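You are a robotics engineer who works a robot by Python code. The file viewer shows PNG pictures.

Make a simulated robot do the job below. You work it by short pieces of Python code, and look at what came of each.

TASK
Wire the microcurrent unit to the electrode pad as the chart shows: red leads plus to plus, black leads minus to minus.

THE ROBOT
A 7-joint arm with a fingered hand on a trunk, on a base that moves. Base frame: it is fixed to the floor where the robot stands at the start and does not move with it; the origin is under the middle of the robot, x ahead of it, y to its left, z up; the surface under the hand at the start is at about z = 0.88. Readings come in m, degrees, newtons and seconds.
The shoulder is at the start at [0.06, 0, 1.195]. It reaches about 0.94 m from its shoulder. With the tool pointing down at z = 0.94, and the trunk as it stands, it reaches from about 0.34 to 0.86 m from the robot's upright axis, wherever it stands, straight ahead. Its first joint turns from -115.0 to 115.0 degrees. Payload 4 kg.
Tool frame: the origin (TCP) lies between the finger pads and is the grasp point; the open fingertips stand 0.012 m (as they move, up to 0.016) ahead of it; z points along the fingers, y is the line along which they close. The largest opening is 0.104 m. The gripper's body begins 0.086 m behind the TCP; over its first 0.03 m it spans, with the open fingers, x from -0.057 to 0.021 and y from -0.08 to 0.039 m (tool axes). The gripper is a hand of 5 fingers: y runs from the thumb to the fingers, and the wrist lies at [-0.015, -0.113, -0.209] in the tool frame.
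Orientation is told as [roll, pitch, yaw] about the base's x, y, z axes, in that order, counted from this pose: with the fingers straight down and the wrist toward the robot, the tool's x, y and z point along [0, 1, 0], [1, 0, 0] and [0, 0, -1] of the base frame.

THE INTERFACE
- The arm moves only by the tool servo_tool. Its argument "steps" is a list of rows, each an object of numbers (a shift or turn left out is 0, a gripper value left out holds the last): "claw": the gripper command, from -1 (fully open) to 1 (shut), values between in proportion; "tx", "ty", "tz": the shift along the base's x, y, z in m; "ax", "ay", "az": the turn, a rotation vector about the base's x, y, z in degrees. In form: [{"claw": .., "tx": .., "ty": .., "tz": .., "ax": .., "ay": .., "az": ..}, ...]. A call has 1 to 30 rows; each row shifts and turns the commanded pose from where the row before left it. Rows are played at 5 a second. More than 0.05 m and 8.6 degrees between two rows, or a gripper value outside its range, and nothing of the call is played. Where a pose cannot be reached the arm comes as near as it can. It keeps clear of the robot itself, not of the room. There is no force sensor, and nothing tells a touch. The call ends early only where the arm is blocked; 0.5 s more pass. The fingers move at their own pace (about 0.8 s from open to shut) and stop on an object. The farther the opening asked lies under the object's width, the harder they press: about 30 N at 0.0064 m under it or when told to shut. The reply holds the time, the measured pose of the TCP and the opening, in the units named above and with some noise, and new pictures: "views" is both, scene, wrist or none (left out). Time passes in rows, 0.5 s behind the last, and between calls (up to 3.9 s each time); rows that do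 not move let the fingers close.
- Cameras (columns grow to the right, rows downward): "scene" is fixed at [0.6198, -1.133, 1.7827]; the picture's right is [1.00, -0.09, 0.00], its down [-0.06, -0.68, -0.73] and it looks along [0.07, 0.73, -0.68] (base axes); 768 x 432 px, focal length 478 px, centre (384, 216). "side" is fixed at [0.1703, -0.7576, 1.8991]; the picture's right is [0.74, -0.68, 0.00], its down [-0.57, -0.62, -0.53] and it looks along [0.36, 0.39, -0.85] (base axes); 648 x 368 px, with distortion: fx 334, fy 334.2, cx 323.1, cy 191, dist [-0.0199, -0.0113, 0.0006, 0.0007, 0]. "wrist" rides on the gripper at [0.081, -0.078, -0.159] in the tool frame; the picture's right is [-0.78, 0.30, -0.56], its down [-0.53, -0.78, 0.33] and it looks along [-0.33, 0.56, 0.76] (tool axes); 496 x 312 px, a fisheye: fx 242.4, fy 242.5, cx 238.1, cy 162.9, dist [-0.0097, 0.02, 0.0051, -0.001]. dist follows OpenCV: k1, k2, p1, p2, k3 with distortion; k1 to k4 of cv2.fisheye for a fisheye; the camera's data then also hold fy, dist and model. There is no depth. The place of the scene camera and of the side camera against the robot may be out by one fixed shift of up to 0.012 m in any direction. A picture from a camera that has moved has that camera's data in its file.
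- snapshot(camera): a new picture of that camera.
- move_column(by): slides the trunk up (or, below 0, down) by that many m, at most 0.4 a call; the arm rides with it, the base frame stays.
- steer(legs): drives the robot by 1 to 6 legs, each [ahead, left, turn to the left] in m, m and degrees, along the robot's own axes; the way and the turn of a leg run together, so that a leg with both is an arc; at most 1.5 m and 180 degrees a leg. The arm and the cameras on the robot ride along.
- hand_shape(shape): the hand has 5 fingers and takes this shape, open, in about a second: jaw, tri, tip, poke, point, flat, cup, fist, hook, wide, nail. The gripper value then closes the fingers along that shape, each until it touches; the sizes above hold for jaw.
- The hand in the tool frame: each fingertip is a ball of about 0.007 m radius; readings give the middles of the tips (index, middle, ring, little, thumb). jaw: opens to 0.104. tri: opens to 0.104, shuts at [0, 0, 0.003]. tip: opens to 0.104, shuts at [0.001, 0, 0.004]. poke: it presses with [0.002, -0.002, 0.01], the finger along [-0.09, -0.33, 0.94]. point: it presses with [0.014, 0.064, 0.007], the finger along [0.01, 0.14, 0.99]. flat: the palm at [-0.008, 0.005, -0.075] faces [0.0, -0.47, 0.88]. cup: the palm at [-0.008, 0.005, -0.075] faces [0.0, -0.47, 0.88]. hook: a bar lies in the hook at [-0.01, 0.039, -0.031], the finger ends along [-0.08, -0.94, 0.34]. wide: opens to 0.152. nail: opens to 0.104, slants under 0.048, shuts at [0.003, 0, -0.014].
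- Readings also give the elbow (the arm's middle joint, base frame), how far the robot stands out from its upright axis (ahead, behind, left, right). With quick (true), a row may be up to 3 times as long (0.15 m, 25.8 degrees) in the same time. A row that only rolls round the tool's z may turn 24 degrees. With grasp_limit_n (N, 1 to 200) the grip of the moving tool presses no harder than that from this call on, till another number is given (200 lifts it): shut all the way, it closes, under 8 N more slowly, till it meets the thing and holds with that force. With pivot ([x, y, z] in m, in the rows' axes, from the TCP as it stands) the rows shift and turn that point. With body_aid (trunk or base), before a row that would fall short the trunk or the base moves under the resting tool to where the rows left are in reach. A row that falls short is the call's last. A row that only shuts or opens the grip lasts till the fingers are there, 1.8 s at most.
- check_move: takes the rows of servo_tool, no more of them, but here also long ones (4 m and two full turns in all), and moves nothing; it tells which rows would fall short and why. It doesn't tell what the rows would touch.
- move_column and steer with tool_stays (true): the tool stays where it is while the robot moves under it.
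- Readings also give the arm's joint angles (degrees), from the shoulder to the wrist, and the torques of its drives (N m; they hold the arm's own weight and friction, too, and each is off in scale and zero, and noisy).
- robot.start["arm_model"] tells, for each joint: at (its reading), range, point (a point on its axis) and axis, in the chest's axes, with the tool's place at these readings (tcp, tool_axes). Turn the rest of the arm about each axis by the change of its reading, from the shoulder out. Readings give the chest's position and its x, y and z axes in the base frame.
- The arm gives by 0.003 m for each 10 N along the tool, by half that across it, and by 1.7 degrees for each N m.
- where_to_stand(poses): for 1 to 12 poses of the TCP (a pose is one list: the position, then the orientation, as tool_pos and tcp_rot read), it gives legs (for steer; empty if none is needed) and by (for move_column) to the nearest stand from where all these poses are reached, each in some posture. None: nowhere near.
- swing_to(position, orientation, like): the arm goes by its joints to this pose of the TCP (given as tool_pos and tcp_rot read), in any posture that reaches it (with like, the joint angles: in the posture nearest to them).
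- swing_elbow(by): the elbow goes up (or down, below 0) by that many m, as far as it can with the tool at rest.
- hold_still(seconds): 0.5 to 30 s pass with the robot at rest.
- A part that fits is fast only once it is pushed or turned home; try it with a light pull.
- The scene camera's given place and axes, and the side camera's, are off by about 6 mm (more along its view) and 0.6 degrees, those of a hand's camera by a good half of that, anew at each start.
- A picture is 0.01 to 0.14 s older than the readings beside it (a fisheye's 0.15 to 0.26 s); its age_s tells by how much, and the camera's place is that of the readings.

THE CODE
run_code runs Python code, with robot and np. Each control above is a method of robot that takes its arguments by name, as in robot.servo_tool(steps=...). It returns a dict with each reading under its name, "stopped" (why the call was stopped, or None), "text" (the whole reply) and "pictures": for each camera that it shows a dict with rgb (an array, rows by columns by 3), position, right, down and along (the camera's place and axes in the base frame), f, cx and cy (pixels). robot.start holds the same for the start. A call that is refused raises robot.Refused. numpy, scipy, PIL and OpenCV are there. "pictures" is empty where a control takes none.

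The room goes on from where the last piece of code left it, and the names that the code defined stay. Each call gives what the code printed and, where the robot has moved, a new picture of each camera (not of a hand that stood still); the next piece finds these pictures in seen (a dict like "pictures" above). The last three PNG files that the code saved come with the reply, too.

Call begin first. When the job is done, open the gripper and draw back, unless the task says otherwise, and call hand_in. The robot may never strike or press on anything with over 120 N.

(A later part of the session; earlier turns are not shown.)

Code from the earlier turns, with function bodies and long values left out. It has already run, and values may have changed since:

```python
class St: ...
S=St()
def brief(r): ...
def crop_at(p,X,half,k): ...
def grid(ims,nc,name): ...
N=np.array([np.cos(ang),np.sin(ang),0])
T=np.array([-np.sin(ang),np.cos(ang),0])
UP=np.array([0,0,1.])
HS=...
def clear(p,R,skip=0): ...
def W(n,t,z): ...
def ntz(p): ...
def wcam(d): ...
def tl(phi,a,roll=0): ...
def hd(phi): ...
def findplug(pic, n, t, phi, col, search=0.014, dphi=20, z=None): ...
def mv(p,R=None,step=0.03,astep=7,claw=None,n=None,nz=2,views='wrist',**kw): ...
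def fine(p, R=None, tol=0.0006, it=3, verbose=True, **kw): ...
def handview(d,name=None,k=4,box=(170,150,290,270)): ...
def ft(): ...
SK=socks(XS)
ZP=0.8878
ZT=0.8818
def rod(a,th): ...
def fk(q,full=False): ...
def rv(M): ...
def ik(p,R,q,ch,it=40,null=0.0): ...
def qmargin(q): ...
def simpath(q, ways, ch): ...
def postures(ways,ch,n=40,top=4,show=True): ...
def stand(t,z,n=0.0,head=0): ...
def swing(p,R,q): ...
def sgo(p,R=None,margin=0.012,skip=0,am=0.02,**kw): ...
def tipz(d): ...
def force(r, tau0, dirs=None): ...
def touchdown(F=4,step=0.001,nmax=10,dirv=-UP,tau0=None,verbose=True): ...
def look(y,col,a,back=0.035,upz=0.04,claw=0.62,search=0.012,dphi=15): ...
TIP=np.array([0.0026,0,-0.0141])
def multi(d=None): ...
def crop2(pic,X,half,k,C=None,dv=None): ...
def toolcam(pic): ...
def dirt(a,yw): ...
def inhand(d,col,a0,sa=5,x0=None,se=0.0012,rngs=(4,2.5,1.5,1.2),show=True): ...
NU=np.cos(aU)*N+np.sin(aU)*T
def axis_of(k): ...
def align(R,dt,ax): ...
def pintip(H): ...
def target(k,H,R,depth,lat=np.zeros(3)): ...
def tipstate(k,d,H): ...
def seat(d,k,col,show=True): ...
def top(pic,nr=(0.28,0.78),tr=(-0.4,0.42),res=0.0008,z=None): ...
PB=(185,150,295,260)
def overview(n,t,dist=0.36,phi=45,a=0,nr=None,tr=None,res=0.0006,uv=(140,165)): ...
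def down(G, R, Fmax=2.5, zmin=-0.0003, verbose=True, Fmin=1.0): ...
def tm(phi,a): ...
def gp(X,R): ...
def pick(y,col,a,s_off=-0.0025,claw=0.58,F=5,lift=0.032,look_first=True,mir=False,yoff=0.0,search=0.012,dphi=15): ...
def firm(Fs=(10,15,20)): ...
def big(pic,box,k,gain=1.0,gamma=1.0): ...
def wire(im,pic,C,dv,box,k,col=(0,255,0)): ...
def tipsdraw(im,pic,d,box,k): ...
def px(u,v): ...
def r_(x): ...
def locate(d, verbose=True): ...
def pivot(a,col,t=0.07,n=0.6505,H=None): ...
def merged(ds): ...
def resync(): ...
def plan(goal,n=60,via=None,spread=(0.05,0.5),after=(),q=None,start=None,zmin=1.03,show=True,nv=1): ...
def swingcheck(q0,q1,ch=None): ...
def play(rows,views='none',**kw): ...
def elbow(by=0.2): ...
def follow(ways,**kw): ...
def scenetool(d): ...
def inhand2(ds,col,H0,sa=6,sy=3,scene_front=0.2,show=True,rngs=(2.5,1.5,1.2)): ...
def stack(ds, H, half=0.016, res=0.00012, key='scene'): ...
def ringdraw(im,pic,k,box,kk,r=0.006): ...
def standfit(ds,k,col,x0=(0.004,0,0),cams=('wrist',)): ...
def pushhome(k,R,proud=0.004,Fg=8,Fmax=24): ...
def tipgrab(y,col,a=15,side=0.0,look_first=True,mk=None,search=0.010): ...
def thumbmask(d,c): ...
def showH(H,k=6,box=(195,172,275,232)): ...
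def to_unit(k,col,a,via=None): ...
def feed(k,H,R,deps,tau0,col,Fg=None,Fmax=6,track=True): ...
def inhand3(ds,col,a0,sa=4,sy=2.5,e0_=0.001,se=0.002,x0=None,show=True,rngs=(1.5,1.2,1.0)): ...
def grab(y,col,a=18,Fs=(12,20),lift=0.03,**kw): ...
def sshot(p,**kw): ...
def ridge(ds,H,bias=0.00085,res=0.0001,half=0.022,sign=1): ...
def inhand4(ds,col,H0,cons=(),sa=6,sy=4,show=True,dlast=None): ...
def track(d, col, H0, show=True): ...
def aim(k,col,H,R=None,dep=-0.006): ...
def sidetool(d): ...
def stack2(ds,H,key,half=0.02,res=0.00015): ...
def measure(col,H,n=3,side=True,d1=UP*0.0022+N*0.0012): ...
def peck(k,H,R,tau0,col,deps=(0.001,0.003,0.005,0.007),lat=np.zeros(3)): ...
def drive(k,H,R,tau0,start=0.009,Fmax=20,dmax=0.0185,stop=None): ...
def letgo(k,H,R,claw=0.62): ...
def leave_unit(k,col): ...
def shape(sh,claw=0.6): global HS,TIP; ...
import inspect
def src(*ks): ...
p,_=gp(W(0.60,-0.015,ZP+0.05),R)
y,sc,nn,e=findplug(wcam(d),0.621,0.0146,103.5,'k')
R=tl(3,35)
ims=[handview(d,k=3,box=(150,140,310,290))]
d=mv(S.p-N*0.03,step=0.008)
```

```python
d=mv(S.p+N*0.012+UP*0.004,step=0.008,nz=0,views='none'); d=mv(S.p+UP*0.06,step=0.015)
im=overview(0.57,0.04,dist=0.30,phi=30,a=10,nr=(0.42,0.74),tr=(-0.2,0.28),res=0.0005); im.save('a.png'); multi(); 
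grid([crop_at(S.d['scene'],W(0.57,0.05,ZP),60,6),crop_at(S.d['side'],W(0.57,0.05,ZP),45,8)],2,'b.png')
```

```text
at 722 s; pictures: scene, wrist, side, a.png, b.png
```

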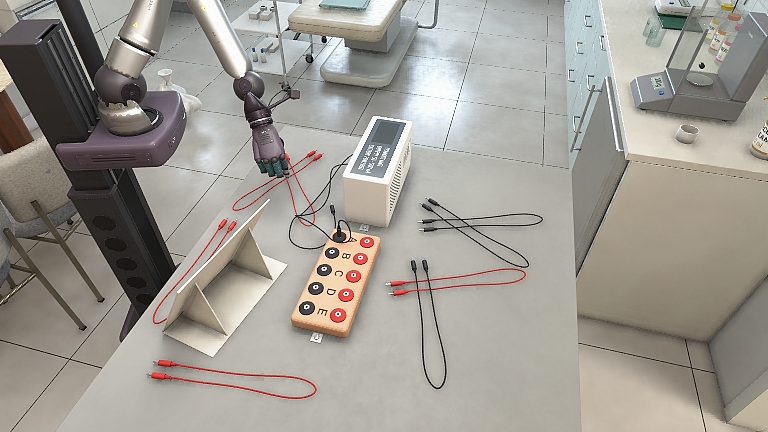

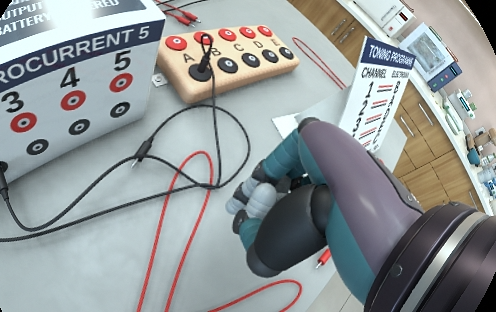

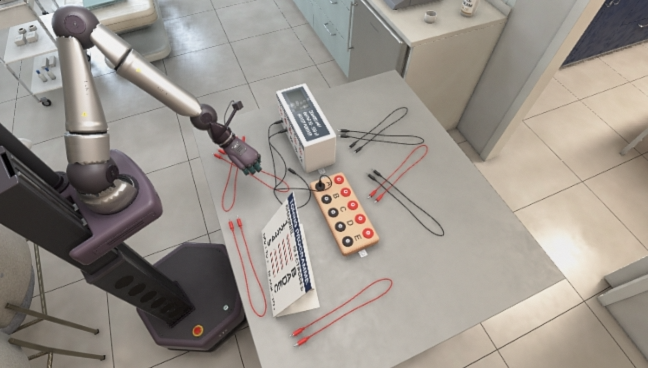

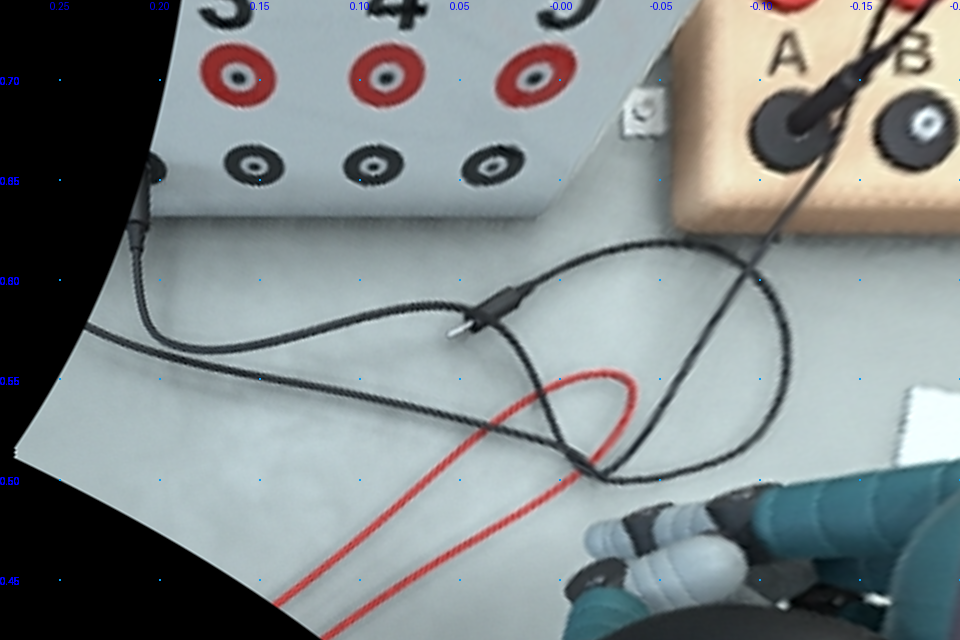

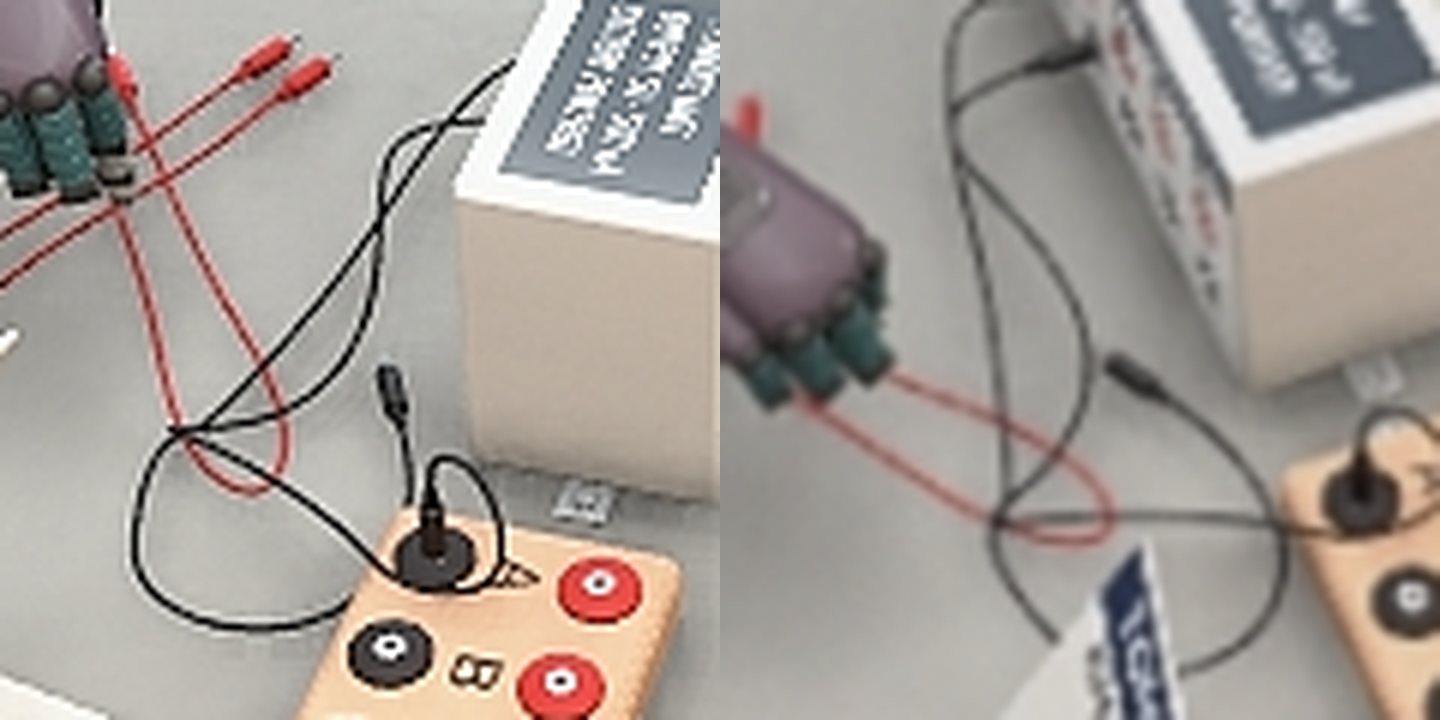

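```python
y,sc,nn,e=findplug(wcam(S.d),0.587,0.032,123,'k'); print(y,sc,nn,e)
shape('nail',0.58)
for a in (18,10,25): print(a,clear(*gp(W(y[0],y[1],ZP),tl(y[2],a)),skip=2))
R=tl(y[2],18); goal=gp(W(y[0],y[1],ZP+0.06)-hd(y[2])*0.03-N*0.01,R)
aft=[gp(W(y[0],y[1],ZP),R),gp(W(0.57,0.02,0.93),R),gp(W(0.56,0.0,0.96),tl(60,18)),gp(SK['5+']-N*0.062,tl(0,18)),gp(SK['5+']-N*0.015,tl(0,18))]
ways=plan(goal,n=25,after=aft,spread=(0.03,0.3))
print(HS.round(3))
```

```text
[  0.5852   0.0344 121.0189] 0.8 35 0.46
18 {'table': 0.003, 'unit': -0.006, 'pad': 0.035, 'chart': 0.033, 'chartback': 0.093}
10 {'table': 0.004, 'unit': -0.005, 'pad': 0.045, 'chart': 0.054, 'chartback': 0.114}
25 {'table': 0.003, 'unit': -0.008, 'pad': 0.025, 'chart': 0.017, 'chartback': 0.074}
  35 [ 12.  52.  13.  88. 115. -58. -24.] margin 26 clear 0.021 err 0.0002 elbow 0.22 L 2.4
  35 [ 11.  52.  11.  88. 116. -57. -24.] margin 27 clear 0.021 err 0.0001 elbow 0.22 L 2.5
  35 [ 21.  54.  26.  88. 106. -65. -21.] margin 27 clear 0.021 err 0.0001 elbow 0.20 L 2.5
[[ 0.002  0.018 -0.014  0.008]
 [ 0.002 -0.018 -0.014  0.008]
 [ 0.006  0.036 -0.022  0.009]
 [ 0.01   0.046 -0.042  0.01 ]
 [ 0.012  0.036 -0.06   0.011]
 [ 0.014  0.028 -0.088  0.012]
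 [ 0.002 -0.034 -0.022  0.01 ]
 [ 0.002 -0.043 -0.045  0.016]
 [ 0.004 -0.04  -0.07   0.021]
 [ 0.    -0.04  -0.1    0.024]
 [-0.01   0.032 -0.036  0.01 ]
 [-0.028  0.028 -0.041  0.01 ]
 [-0.044  0.022 -0.051  0.01 ]
 [-0.045  0.015 -0.088  0.013]
 [-0.015  0.    -0.09   0.035]
 [-0.012 -0.04  -0.13   0.036]
 [-0.012 -0.075 -0.165  0.036]
 [-0.015 -0.113 -0.209  0.05 ]
 [ 0.081 -0.08  -0.163  0.022]
 [ 0.045 -0.08  -0.16   0.012]]
at 729 s; pictures: scene, wrist, side
```

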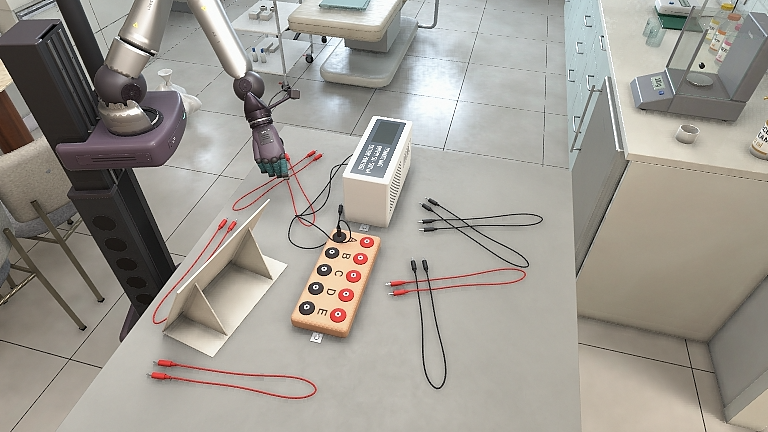

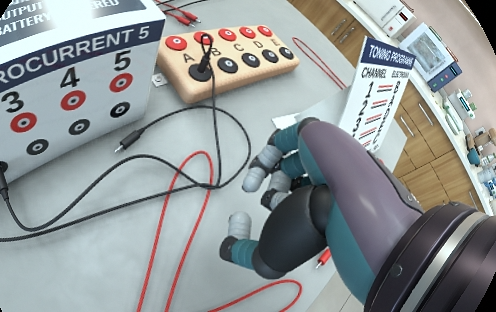

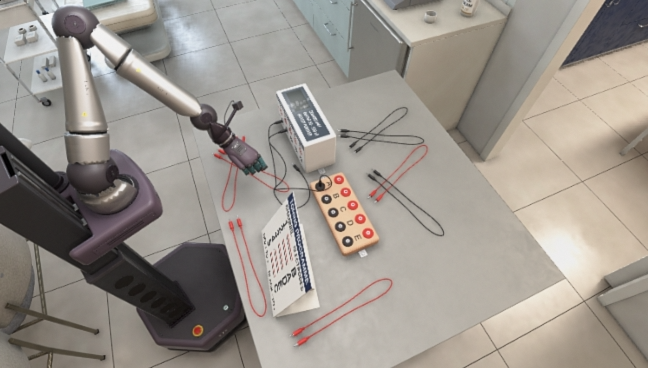

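```python
robot.hold_still(seconds=3); d=mv(S.p)
top(wcam(d),(0.44,0.72),(-0.16,0.2),0.0004).save('a.png')
y,sc,nn,e=findplug(wcam(d),0.597,0.04,118,'k',search=0.02); print(y,sc,nn,e)
```

```text
[  0.6212   0.0446 120.9576] 0.47 20 0.83
at 737 s; pictures: scene, wrist, side, a.png
```

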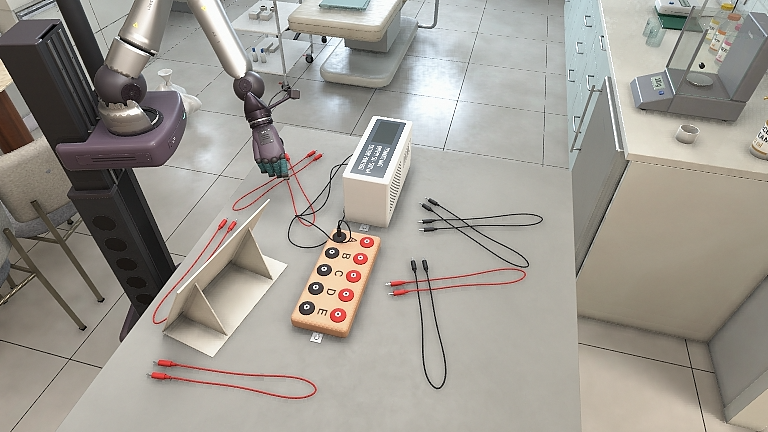

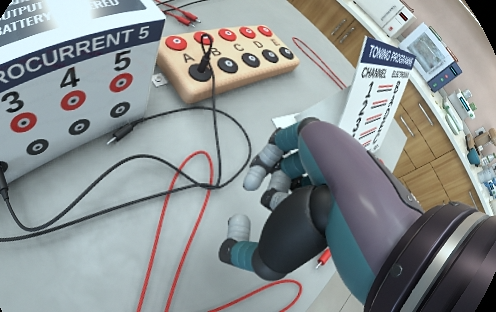

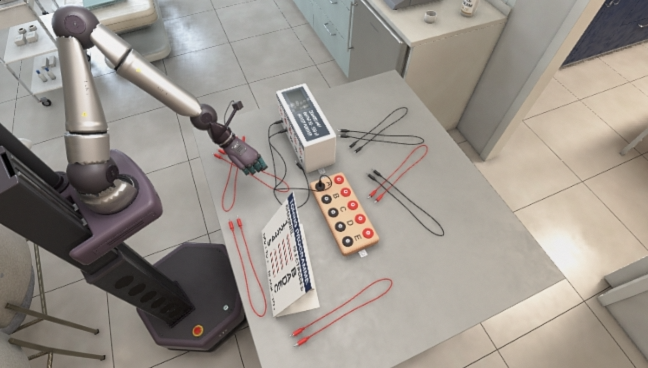

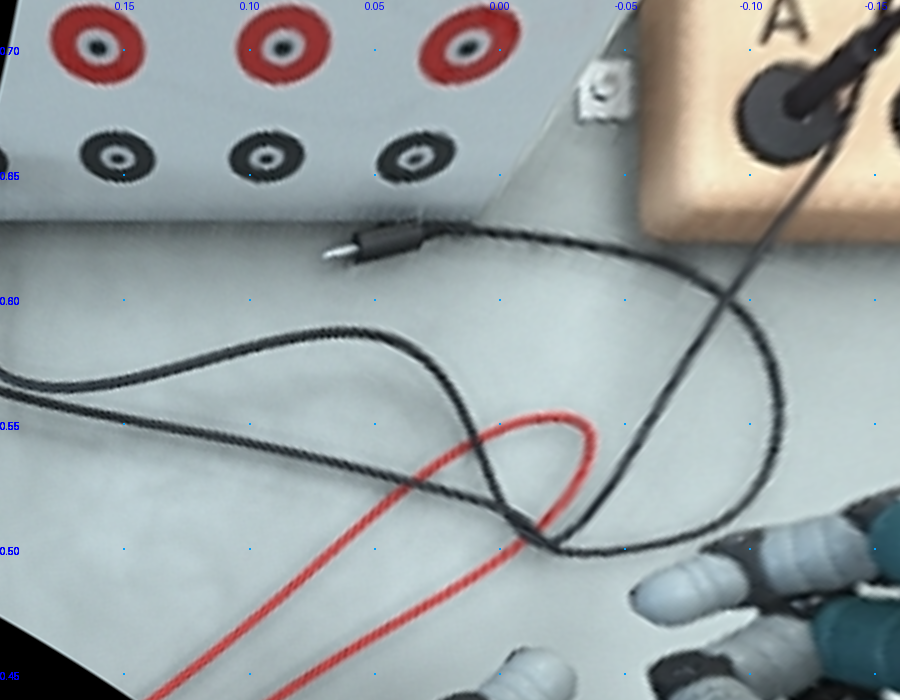

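```python
multi(); ZC=ZT+0.002
ims=[top(wcam(S.d),(0.42,0.68),(-0.2,0.08),0.0005,z=ZC),top(S.d['scene'],(0.42,0.68),(-0.2,0.08),0.0005,z=ZC),top(S.d['side'],(0.42,0.68),(-0.2,0.08),0.0005,z=ZC)]
grid(ims,3,'a.png')
for (n,t,ph) in ((0.555,-0.112,0),(0.58,-0.106,25),(0.57,-0.11,12)):
    print(n,t,clear(*gp(W(n,t,ZP),tl(ph,10)),skip=2))
```

```text
0.555 -0.112 {'table': 0.004, 'unit': 0.024, 'pad': 0.057, 'chart': 0.034, 'chartback': 0.055}
0.58 -0.106 {'table': 0.004, 'unit': 0.024, 'pad': 0.013, 'chart': 0.053, 'chartback': 0.059}
0.57 -0.11 {'table': 0.004, 'unit': 0.019, 'pad': 0.032, 'chart': 0.042, 'chartback': 0.063}
at 739 s; pictures: a.png
```

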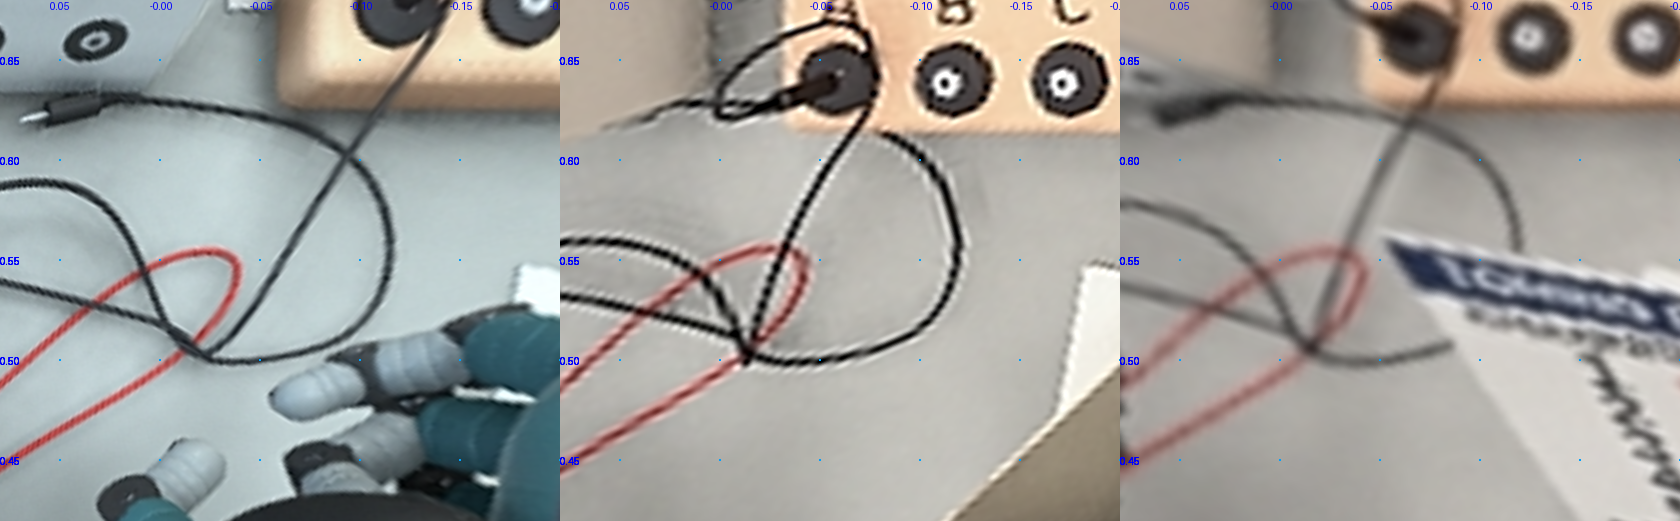

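```python
def cordpick(n,t,phi,a=10,claw=0.62,F=5,lift=0.015,R=None):
    R=tl(phi,a) if R is None else R; G=W(n,t,ZP)-R@(TIP+[0,-0.0012,0])
    sgo(G+UP*0.04,R,claw=claw,margin=0.003,grasp_limit_n=200); d=down(G,R); i0=handview(d,box=PB,k=3)
    play([dict(claw=1)],grasp_limit_n=F); d=mv(S.p,nz=0); print(ft()); i1=handview(d,box=PB,k=3)
    d=mv(S.p+UP*lift,step=0.008,nz=1); print(ft()); S.ims=[i0,i1,handview(d,box=PB,k=3)]; grid(S.ims,3,'a.png'); return d
R=tl(0,12)
ways=plan(gp(W(0.558,-0.1155,ZP+0.07),R),n=12,after=[gp(W(0.558,-0.1155,ZP),R),gp(W(0.39,-0.07,ZP+0.02),tl(-10,12))],spread=(0.03,0.2)); follow(ways)
d=cordpick(0.558,-0.1155,0,12)
```

```text
44 [-32.  62. -49. 127.  18.  13. 105.] margin 25 clear 0.092 err 0.0000 elbow 0.17 L 1.2
  43 [-32.  62. -49. 127.  18.  13. 105.] margin 25 clear 0.092 err 0.0000 elbow 0.17 L 1.4
  43 [-32.  62. -49. 127.  19.  14. 104.] margin 25 clear 0.092 err 0.0000 elbow 0.16 L 1.4
t 741.1 pos [ 0.4898 -0.2946  0.9428] rot [11.8, 0.3, -109.1] open 0.0214 q [-14.1, 59.6, -50.3, 100.6, 9.9, 23.9, 90.2] stop None
down z/F 2.6/-0.5 1.6/-0.6 0.7/0.1 0.4/-0.3 0.2/2.5 err [-0.6 -0.   0.2]
open 0.0000 idx [0.0041, 0.003, -0.0135] thb [0.0026, -0.0092, -0.0141]
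open 0.0000 idx [0.0041, 0.003, -0.0135] thb [0.0018, -0.0084, -0.0138]
at 752 s; pictures: scene, wrist, side, a.png
```

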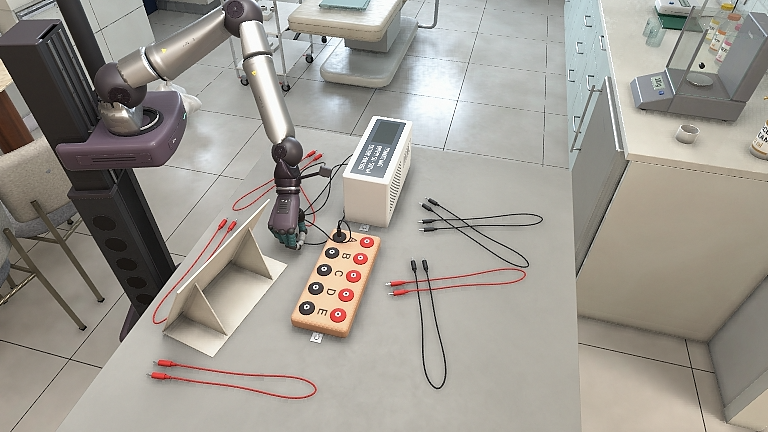

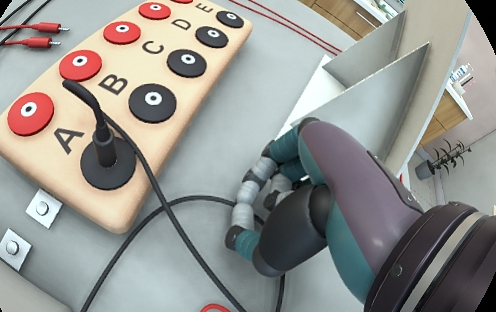

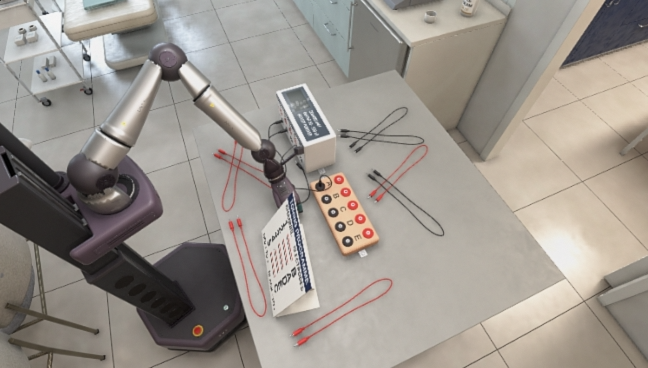

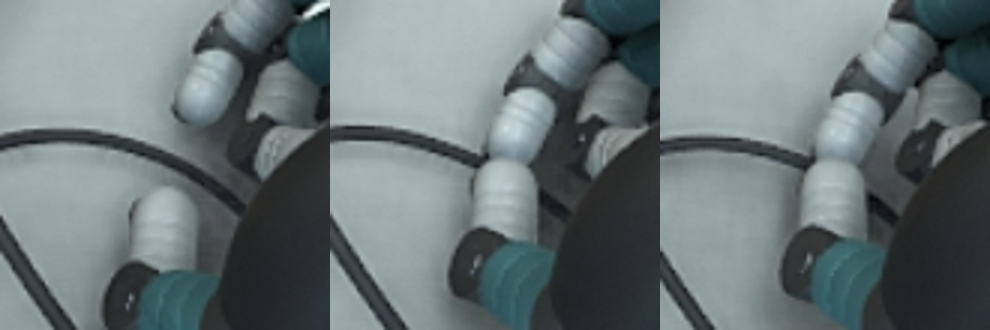

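```python
sgo(*gp(W(0.48,-0.085,ZP+0.02),tl(-3,12)),margin=0.003,step=0.015); d=mv(S.p,nz=0); i0=top(wcam(d),(0.38,0.72),(-0.2,0.1),0.0005)
sgo(*gp(W(0.40,-0.06,ZP+0.02),tl(-5,12)),margin=0.003,step=0.015); d=mv(S.p,nz=1); i1=top(wcam(d),(0.38,0.72),(-0.2,0.1),0.0005)
grid([i0,i1],2,'a.png'); brief(S.last)
```

```text
t 760.6 pos [ 0.3627 -0.1876  0.8925] rot [11.8, -0.3, -114.0] open 0.0 q [-33.4, 62.0, -49.0, 126.4, 19.1, 11.7, 100.7] stop None
at 761 s; pictures: scene, wrist, side, a.png
```

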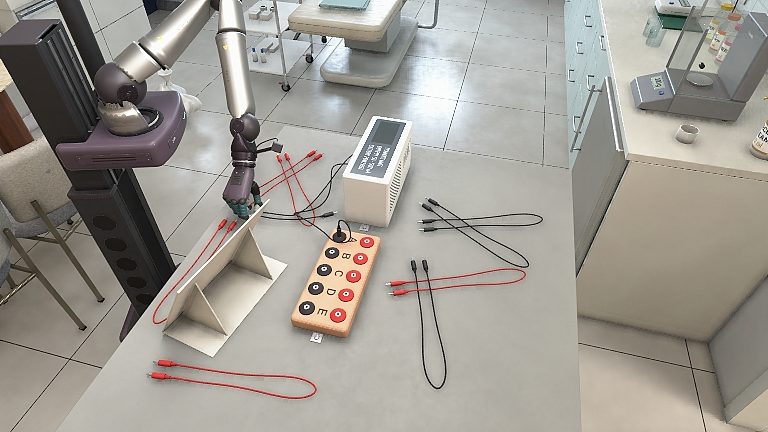

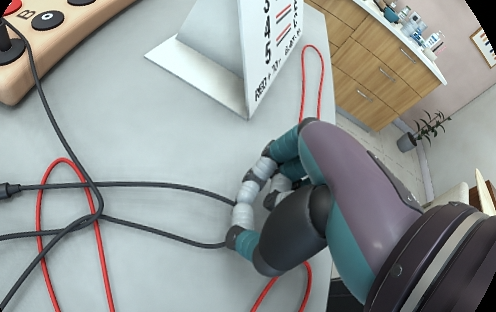

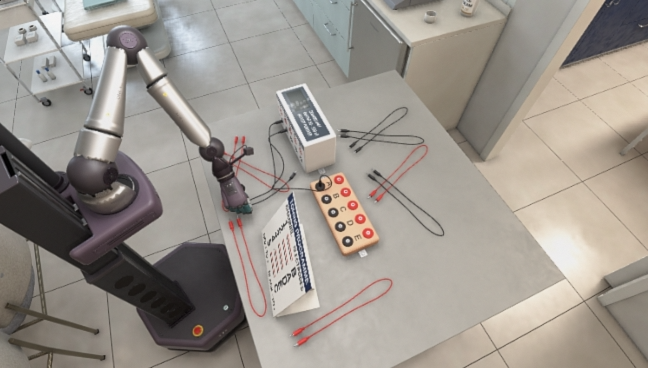

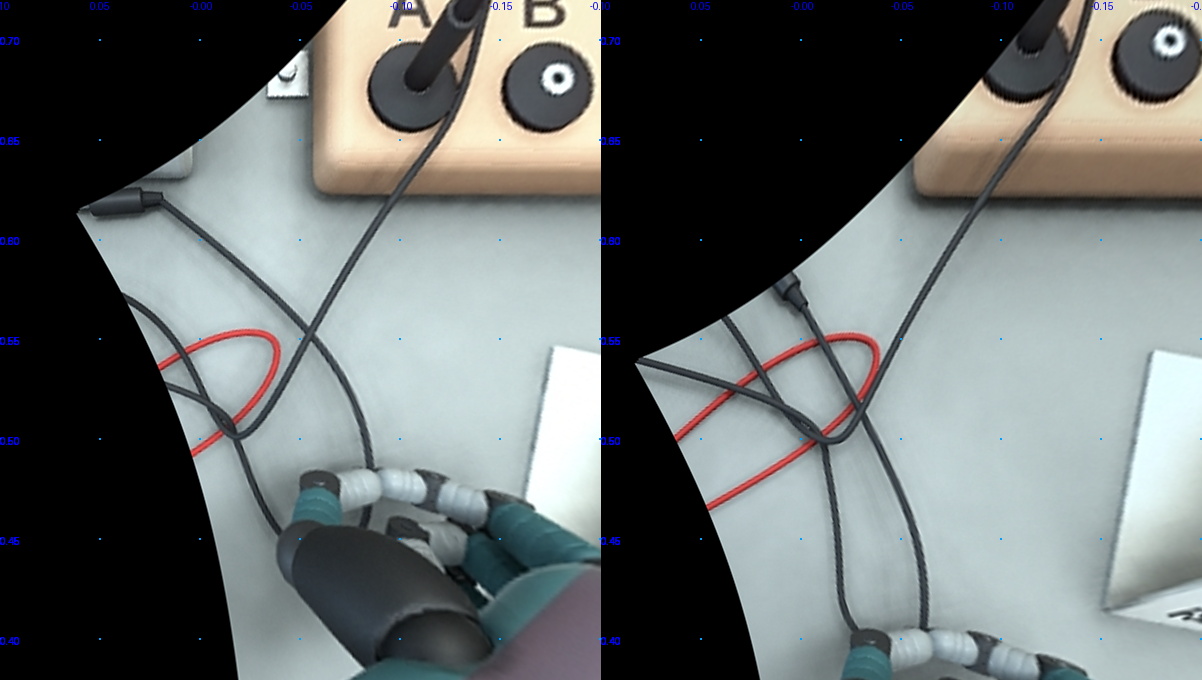

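```python
d=mv(gp(W(0.39,-0.065,ZP+0.004),S.R)[0],step=0.01,nz=0,views='none'); play([dict(claw=0.58)],grasp_limit_n=200); mv(S.p+UP*0.05,nz=0,views='none')
R=tl(35,18); sgo(*gp(W(0.575,0.01,ZP+0.05)-hd(35)*0.03,R),margin=0.004); d=mv(S.p)
y,sc,nn,e=findplug(wcam(d),0.578,0.01,38,'k',search=0.02); print(y,sc,nn,e)
top(wcam(d),(0.44,0.68),(-0.12,0.14),0.0004).save('a.png'); print(clear(*gp(W(y[0],y[1],ZP),tl(y[2],18)),skip=2))
```

```text
[ 0.5946  0.015  41.5713] 0.87 36 0.21
{'table': 0.003, 'unit': 0.013, 'pad': 0.028, 'chart': 0.137, 'chartback': 0.165}
at 767 s; pictures: scene, wrist, side, a.png
```

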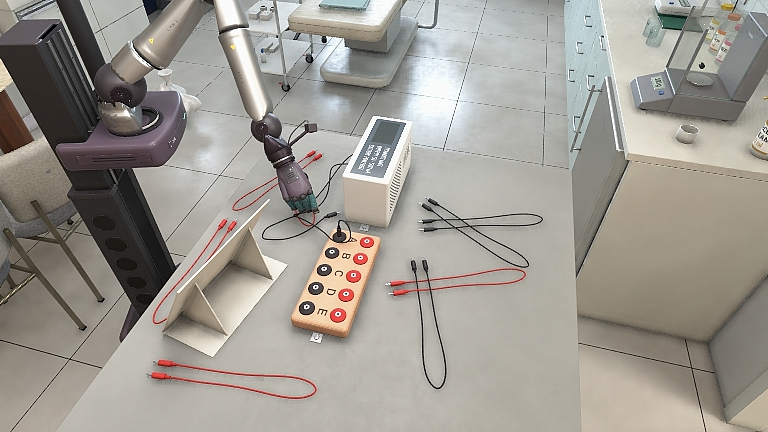

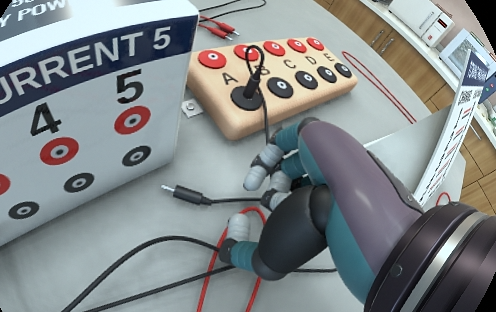

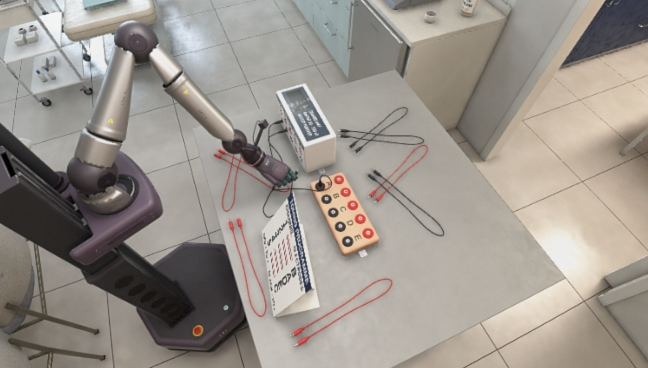

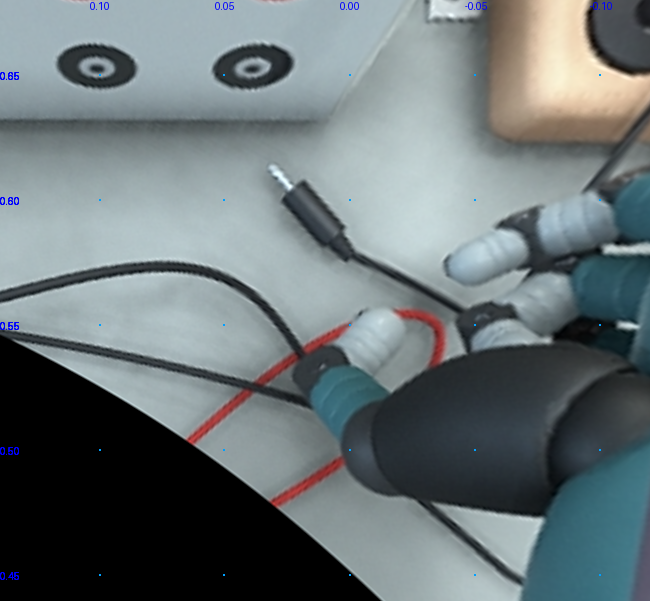

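```python
d,H=grab(y,'k')
```

```text
plug [ 0.6005  0.0125 42.4297] 0.86 36 0.2
down z/F 3.1/0.6 1.4/-0.7 0.6/-0.5 0.2/0.8 0.1/1.4 err [ 0.7 -0.5  0.1]
open 0.0064 idx [0.0036, 0.0089, -0.0126] thb [0.0025, -0.0128, -0.0141] z 0.2
open 0.0053 idx [0.0047, 0.009, -0.013] thb [0.0025, -0.0128, -0.0141]
inhand s 4.0 y -0.9 e 0.3 a 14.3 yaw -7.2 n 27 rms 0.38 tip [33.1 -6.4 -5.4] open 0.0053
at 785 s; pictures: scene, wrist, side, a.png
```

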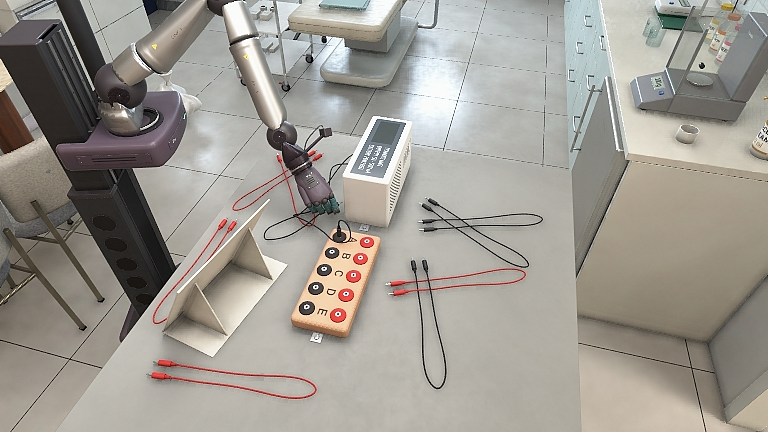

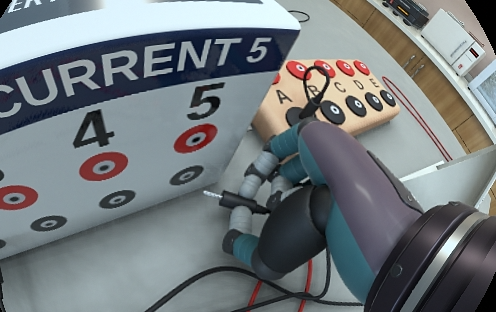

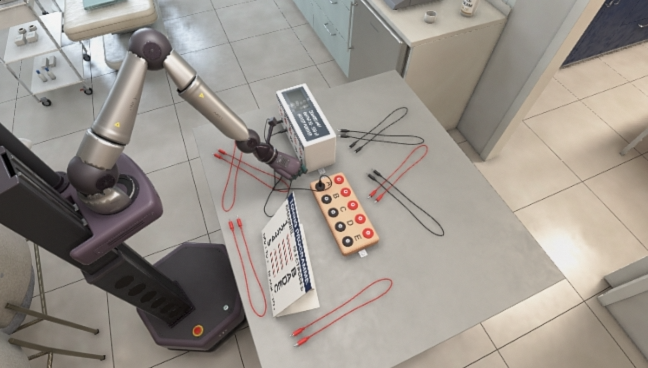

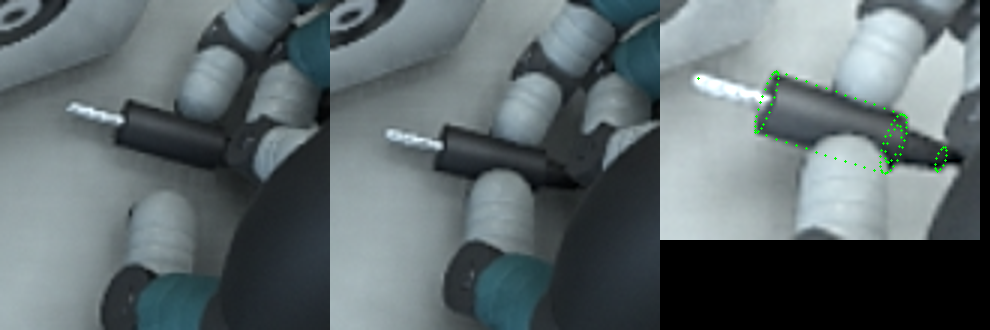

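```python
k='5+'; col='k'
sgo(*gp(W(0.575,0.01,0.95),tl(30,18)),margin=0.003)
R=align(tl(0,18),H['d'],NU); sgo(target(k,H,R,-0.045),R,margin=0.003); d=mv(S.p); H=inhand3([d],col,18)
R=align(S.R,H['d'],NU); mv(target(k,H,R,-0.062)+S.off,R,nz=0,views='none')
H=measure(col,H); grid(S.ims,3,'a.png'); brief(S.last)
```

```text
inhand s 5.0 y -1.4 e -0.7 a 13.8 yaw -3.7 n 26 rms 0.52 tip [33.7 -5.1 -6.5] open 0.0048
  track dC [-0.3 -0.3  0. ] da 0.3 dyaw -1.1 n 25 rms 0.70 dtip [-0.4 -0.8  0.1]
  ridge [(np.float64(-3.0), 81), (np.float64(-2.4), 75)]
fused C [  6.   -2.3 -10.4] e 3.1 a 13.9 yaw -6.0 sc 1.043 n 25 rms 0.61 tip [31.9 -5.2 -4. ] [ 0.6  0.8 -0.  -1.5  2.6  0.7 -0.3]
t 791.2 pos [ 0.5253 -0.1403  0.9571] rot [13.7, -0.1, -113.3] open 0.0048 q [-38.1, 61.6, -55.8, 100.1, 12.2, 40.0, 108.8] stop None
at 791 s; pictures: scene, wrist, side, a.png
```

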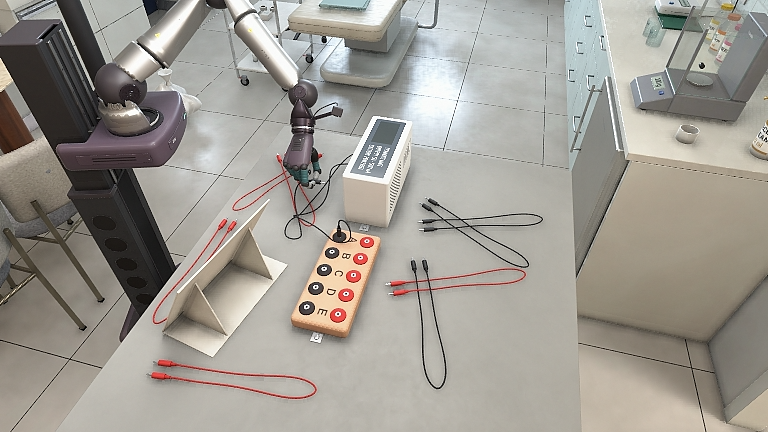

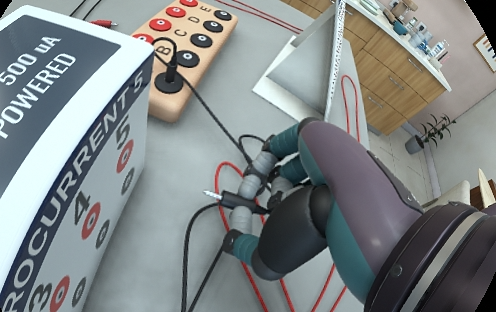

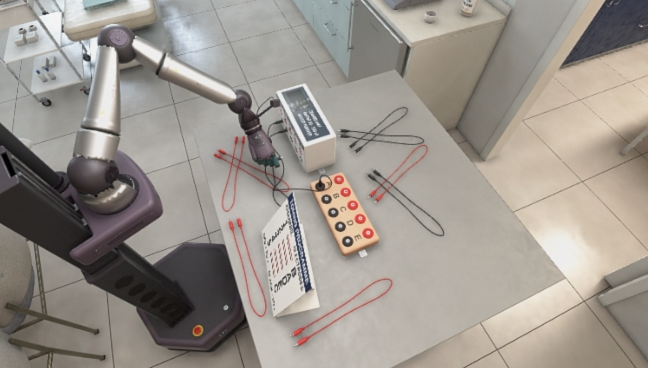

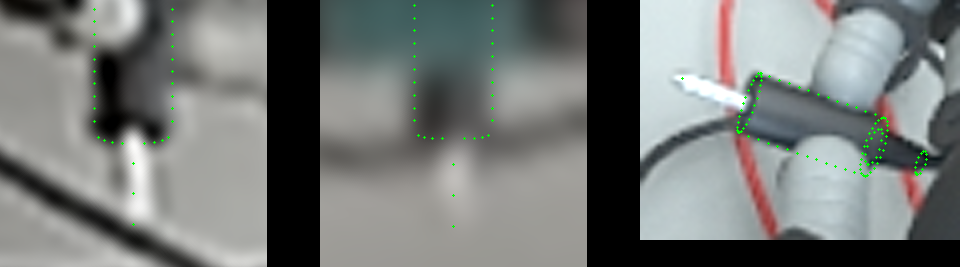

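```python
S.ims=[]; H,R,tau0=aim(k,col,H); ok=peck(k,H,R,tau0,col); print(ok); grid(S.ims,4,'a.png')
```

```text
clear {'table': 0.087, 'unit': 0.007, 'pad': 0.079, 'chart': 0.19, 'chartback': 0.219}
  track dC [0.3 0.  0.2] da -0.3 dyaw 0.3 n 27 rms 0.50 dtip [0.4 0.2 0. ]
aim [-4.4  0.1  0.2]
 dep 1.0 [-1.6 -0.8 -0.6] F [ 0.7 -0.9 -1.8] slip -0.1 dtip [ 0.1  0.  -0. ] n 27 open 0.0048
 dep 3.0 [ 1.8 -0.3  0.1] F [-0.9  0.7 -0.2] slip 1.6 dtip [-1.6 -0.2 -0.5] n 25 open 0.0048
 dep 5.0 [ 3.6 -0.1 -0.2] F [-1.7  0.3 -0.2] slip 2.4 dtip [-2.2 -0.2 -0.9] n 24 open 0.0048
 dep 7.0 [4.9 2.  0.1] F [-2.1  1.8 -0.7] slip -0.5 dtip [0.5 0.1 0.1] n 12 open 0.0042
True
at 798 s; pictures: scene, wrist, side, a.png
```

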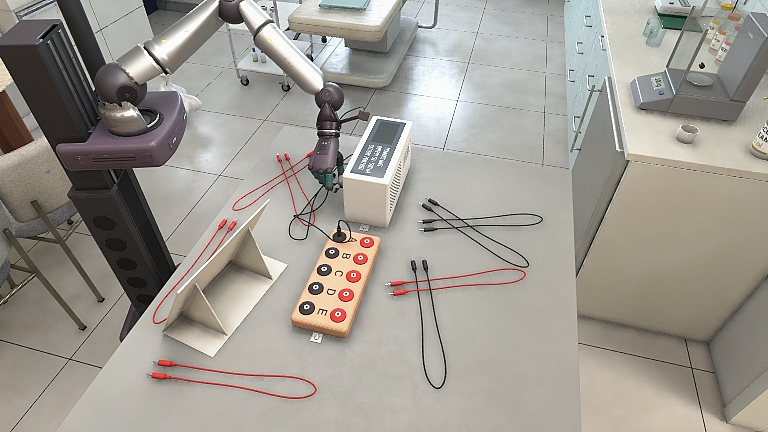

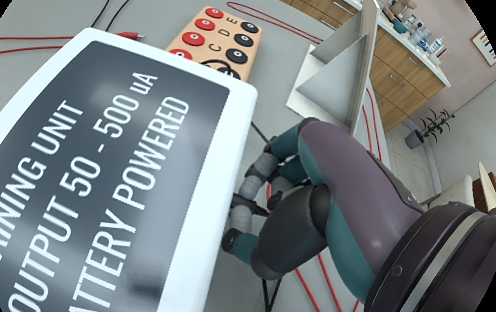

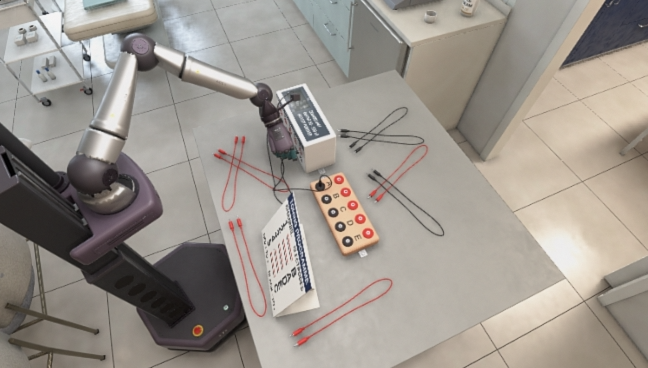

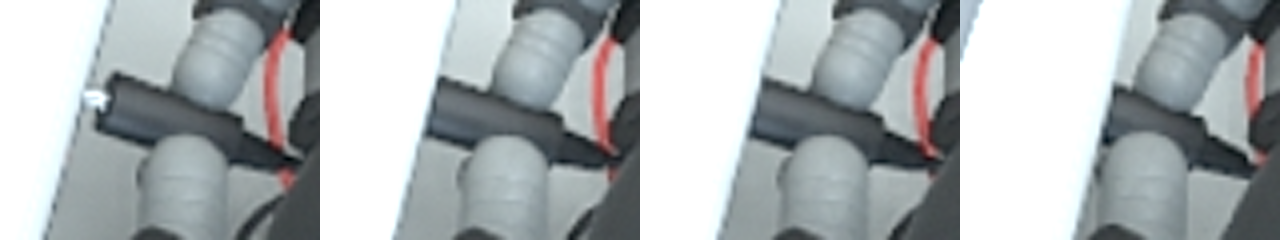

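```python
ims=[]
S.off=S.off-T*0.001
for dep in (0.007,0.0085,0.010):
    d=mv(target(k,H,R,dep)+S.off,nz=1); F=force(S.last,tau0); ts=tipstate(k,d,H); print(dep,ts.round(1),ntz(F).round(1),ft()); ims.append(big(d['wrist'],(195,172,275,232),4,1.15,0.75))
    if ts[0]>7 or -F@NU>7: break
multi(); ims+= [crop_at(d['side'],SK[k],22,8),crop_at(d['scene'],SK[k],22,8)]; grid(ims,5,'a.png')
```

```text
0.007 [5.7 1.5 0.6] [-2.5  2.3 -0.6] open 0.0039 idx [0.004, 0.0069, -0.0131] thb [0.0032, -0.012, -0.0152]
0.0085 [6.4 0.8 0.3] [-2.   2.7 -0.6] open 0.0039 idx [0.004, 0.0069, -0.0131] thb [0.0032, -0.012, -0.0152]
0.01 [ 6.9  0.8 -0.2] [-3.   2.5 -0.9] open 0.0037 idx [0.004, 0.0069, -0.0131] thb [0.0032, -0.012, -0.0152]
at 799 s; pictures: scene, wrist, side, a.png
```

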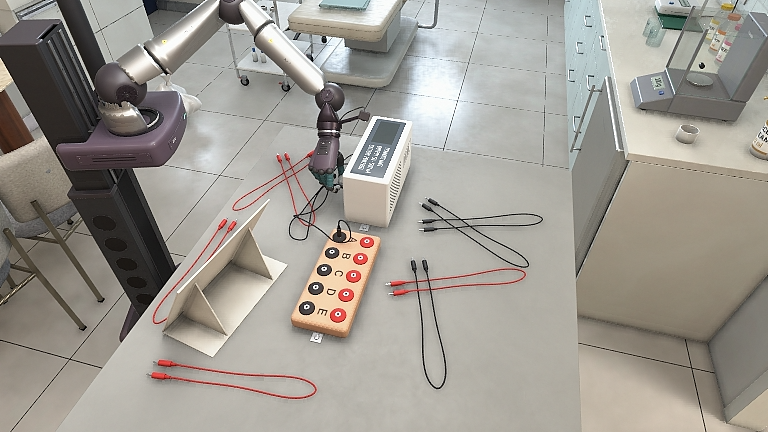

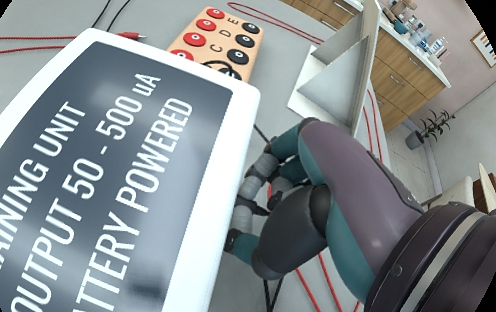

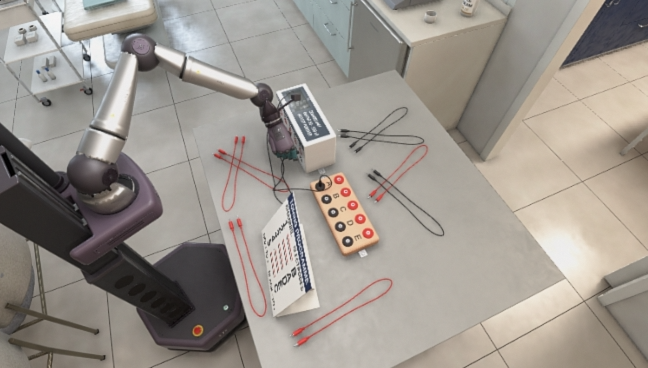

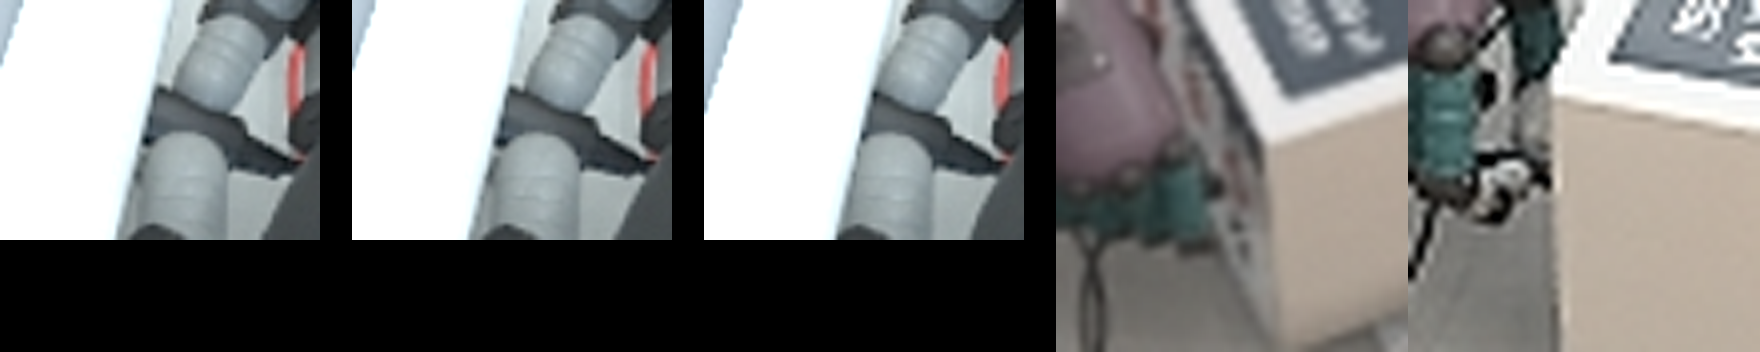

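```python
ims=[]
for dep in (0.004,0.0,-0.004):
    d=mv(target(k,H,R,dep)+S.off,nz=1); F=force(S.last,tau0); ts=tipstate(k,d,H); print(dep,ts.round(1),ntz(F).round(1),ft()); ims.append(big(d['wrist'],(195,172,275,232),4,1.15,0.75))
d=mv(target(k,H,R,-0.06)+S.off,nz=1); ims.append(big(d['wrist'],(195,172,275,232),4,1.15,0.75))
H0=H; H=inhand3([d],col,14,sa=12,sy=8); H=measure(col,H); grid(ims+S.ims,4,'a.png')
```

```text
0.004 [ 4.8  0.3 -0. ] [ 2.4  2.2 -1.6] open 0.0032 idx [0.004, 0.0069, -0.0131] thb [0.0043, -0.0121, -0.0154]
0.0 [-0.2 -0.7 -0.1] [ 0.7 -0.5 -1.6] open 0.0037 idx [0.0025, 0.0077, -0.0122] thb [0.0043, -0.0121, -0.0154]
-0.004 [-4.4 -1.   0.8] [-0.3 -0.3  0.4] open 0.0035 idx [0.0025, 0.0077, -0.0122] thb [0.0043, -0.0121, -0.0154]
inhand s 4.3 y -0.5 e 2.1 a 11.3 yaw -3.3 n 27 rms 0.32 tip [33.9 -4.3 -5.8] open 0.0038
  track dC [-0.1 -0.1  0. ] da 0.1 dyaw -0.2 n 27 rms 0.36 dtip [-0.1 -0.2  0. ]
  ridge [(np.float64(-0.7), 45), (np.float64(-0.4), 126)]
fused C [ 6.9 -2.2 -9.9] e 3.4 a 9.4 yaw -5.0 sc 1.006 n 26 rms 0.34 tip [33.3 -4.5 -5.5] [-0.3  0.9 -0.5 -1.3  0.8  0.2 -0. ]
at 805 s; pictures: scene, wrist, side, a.png
```

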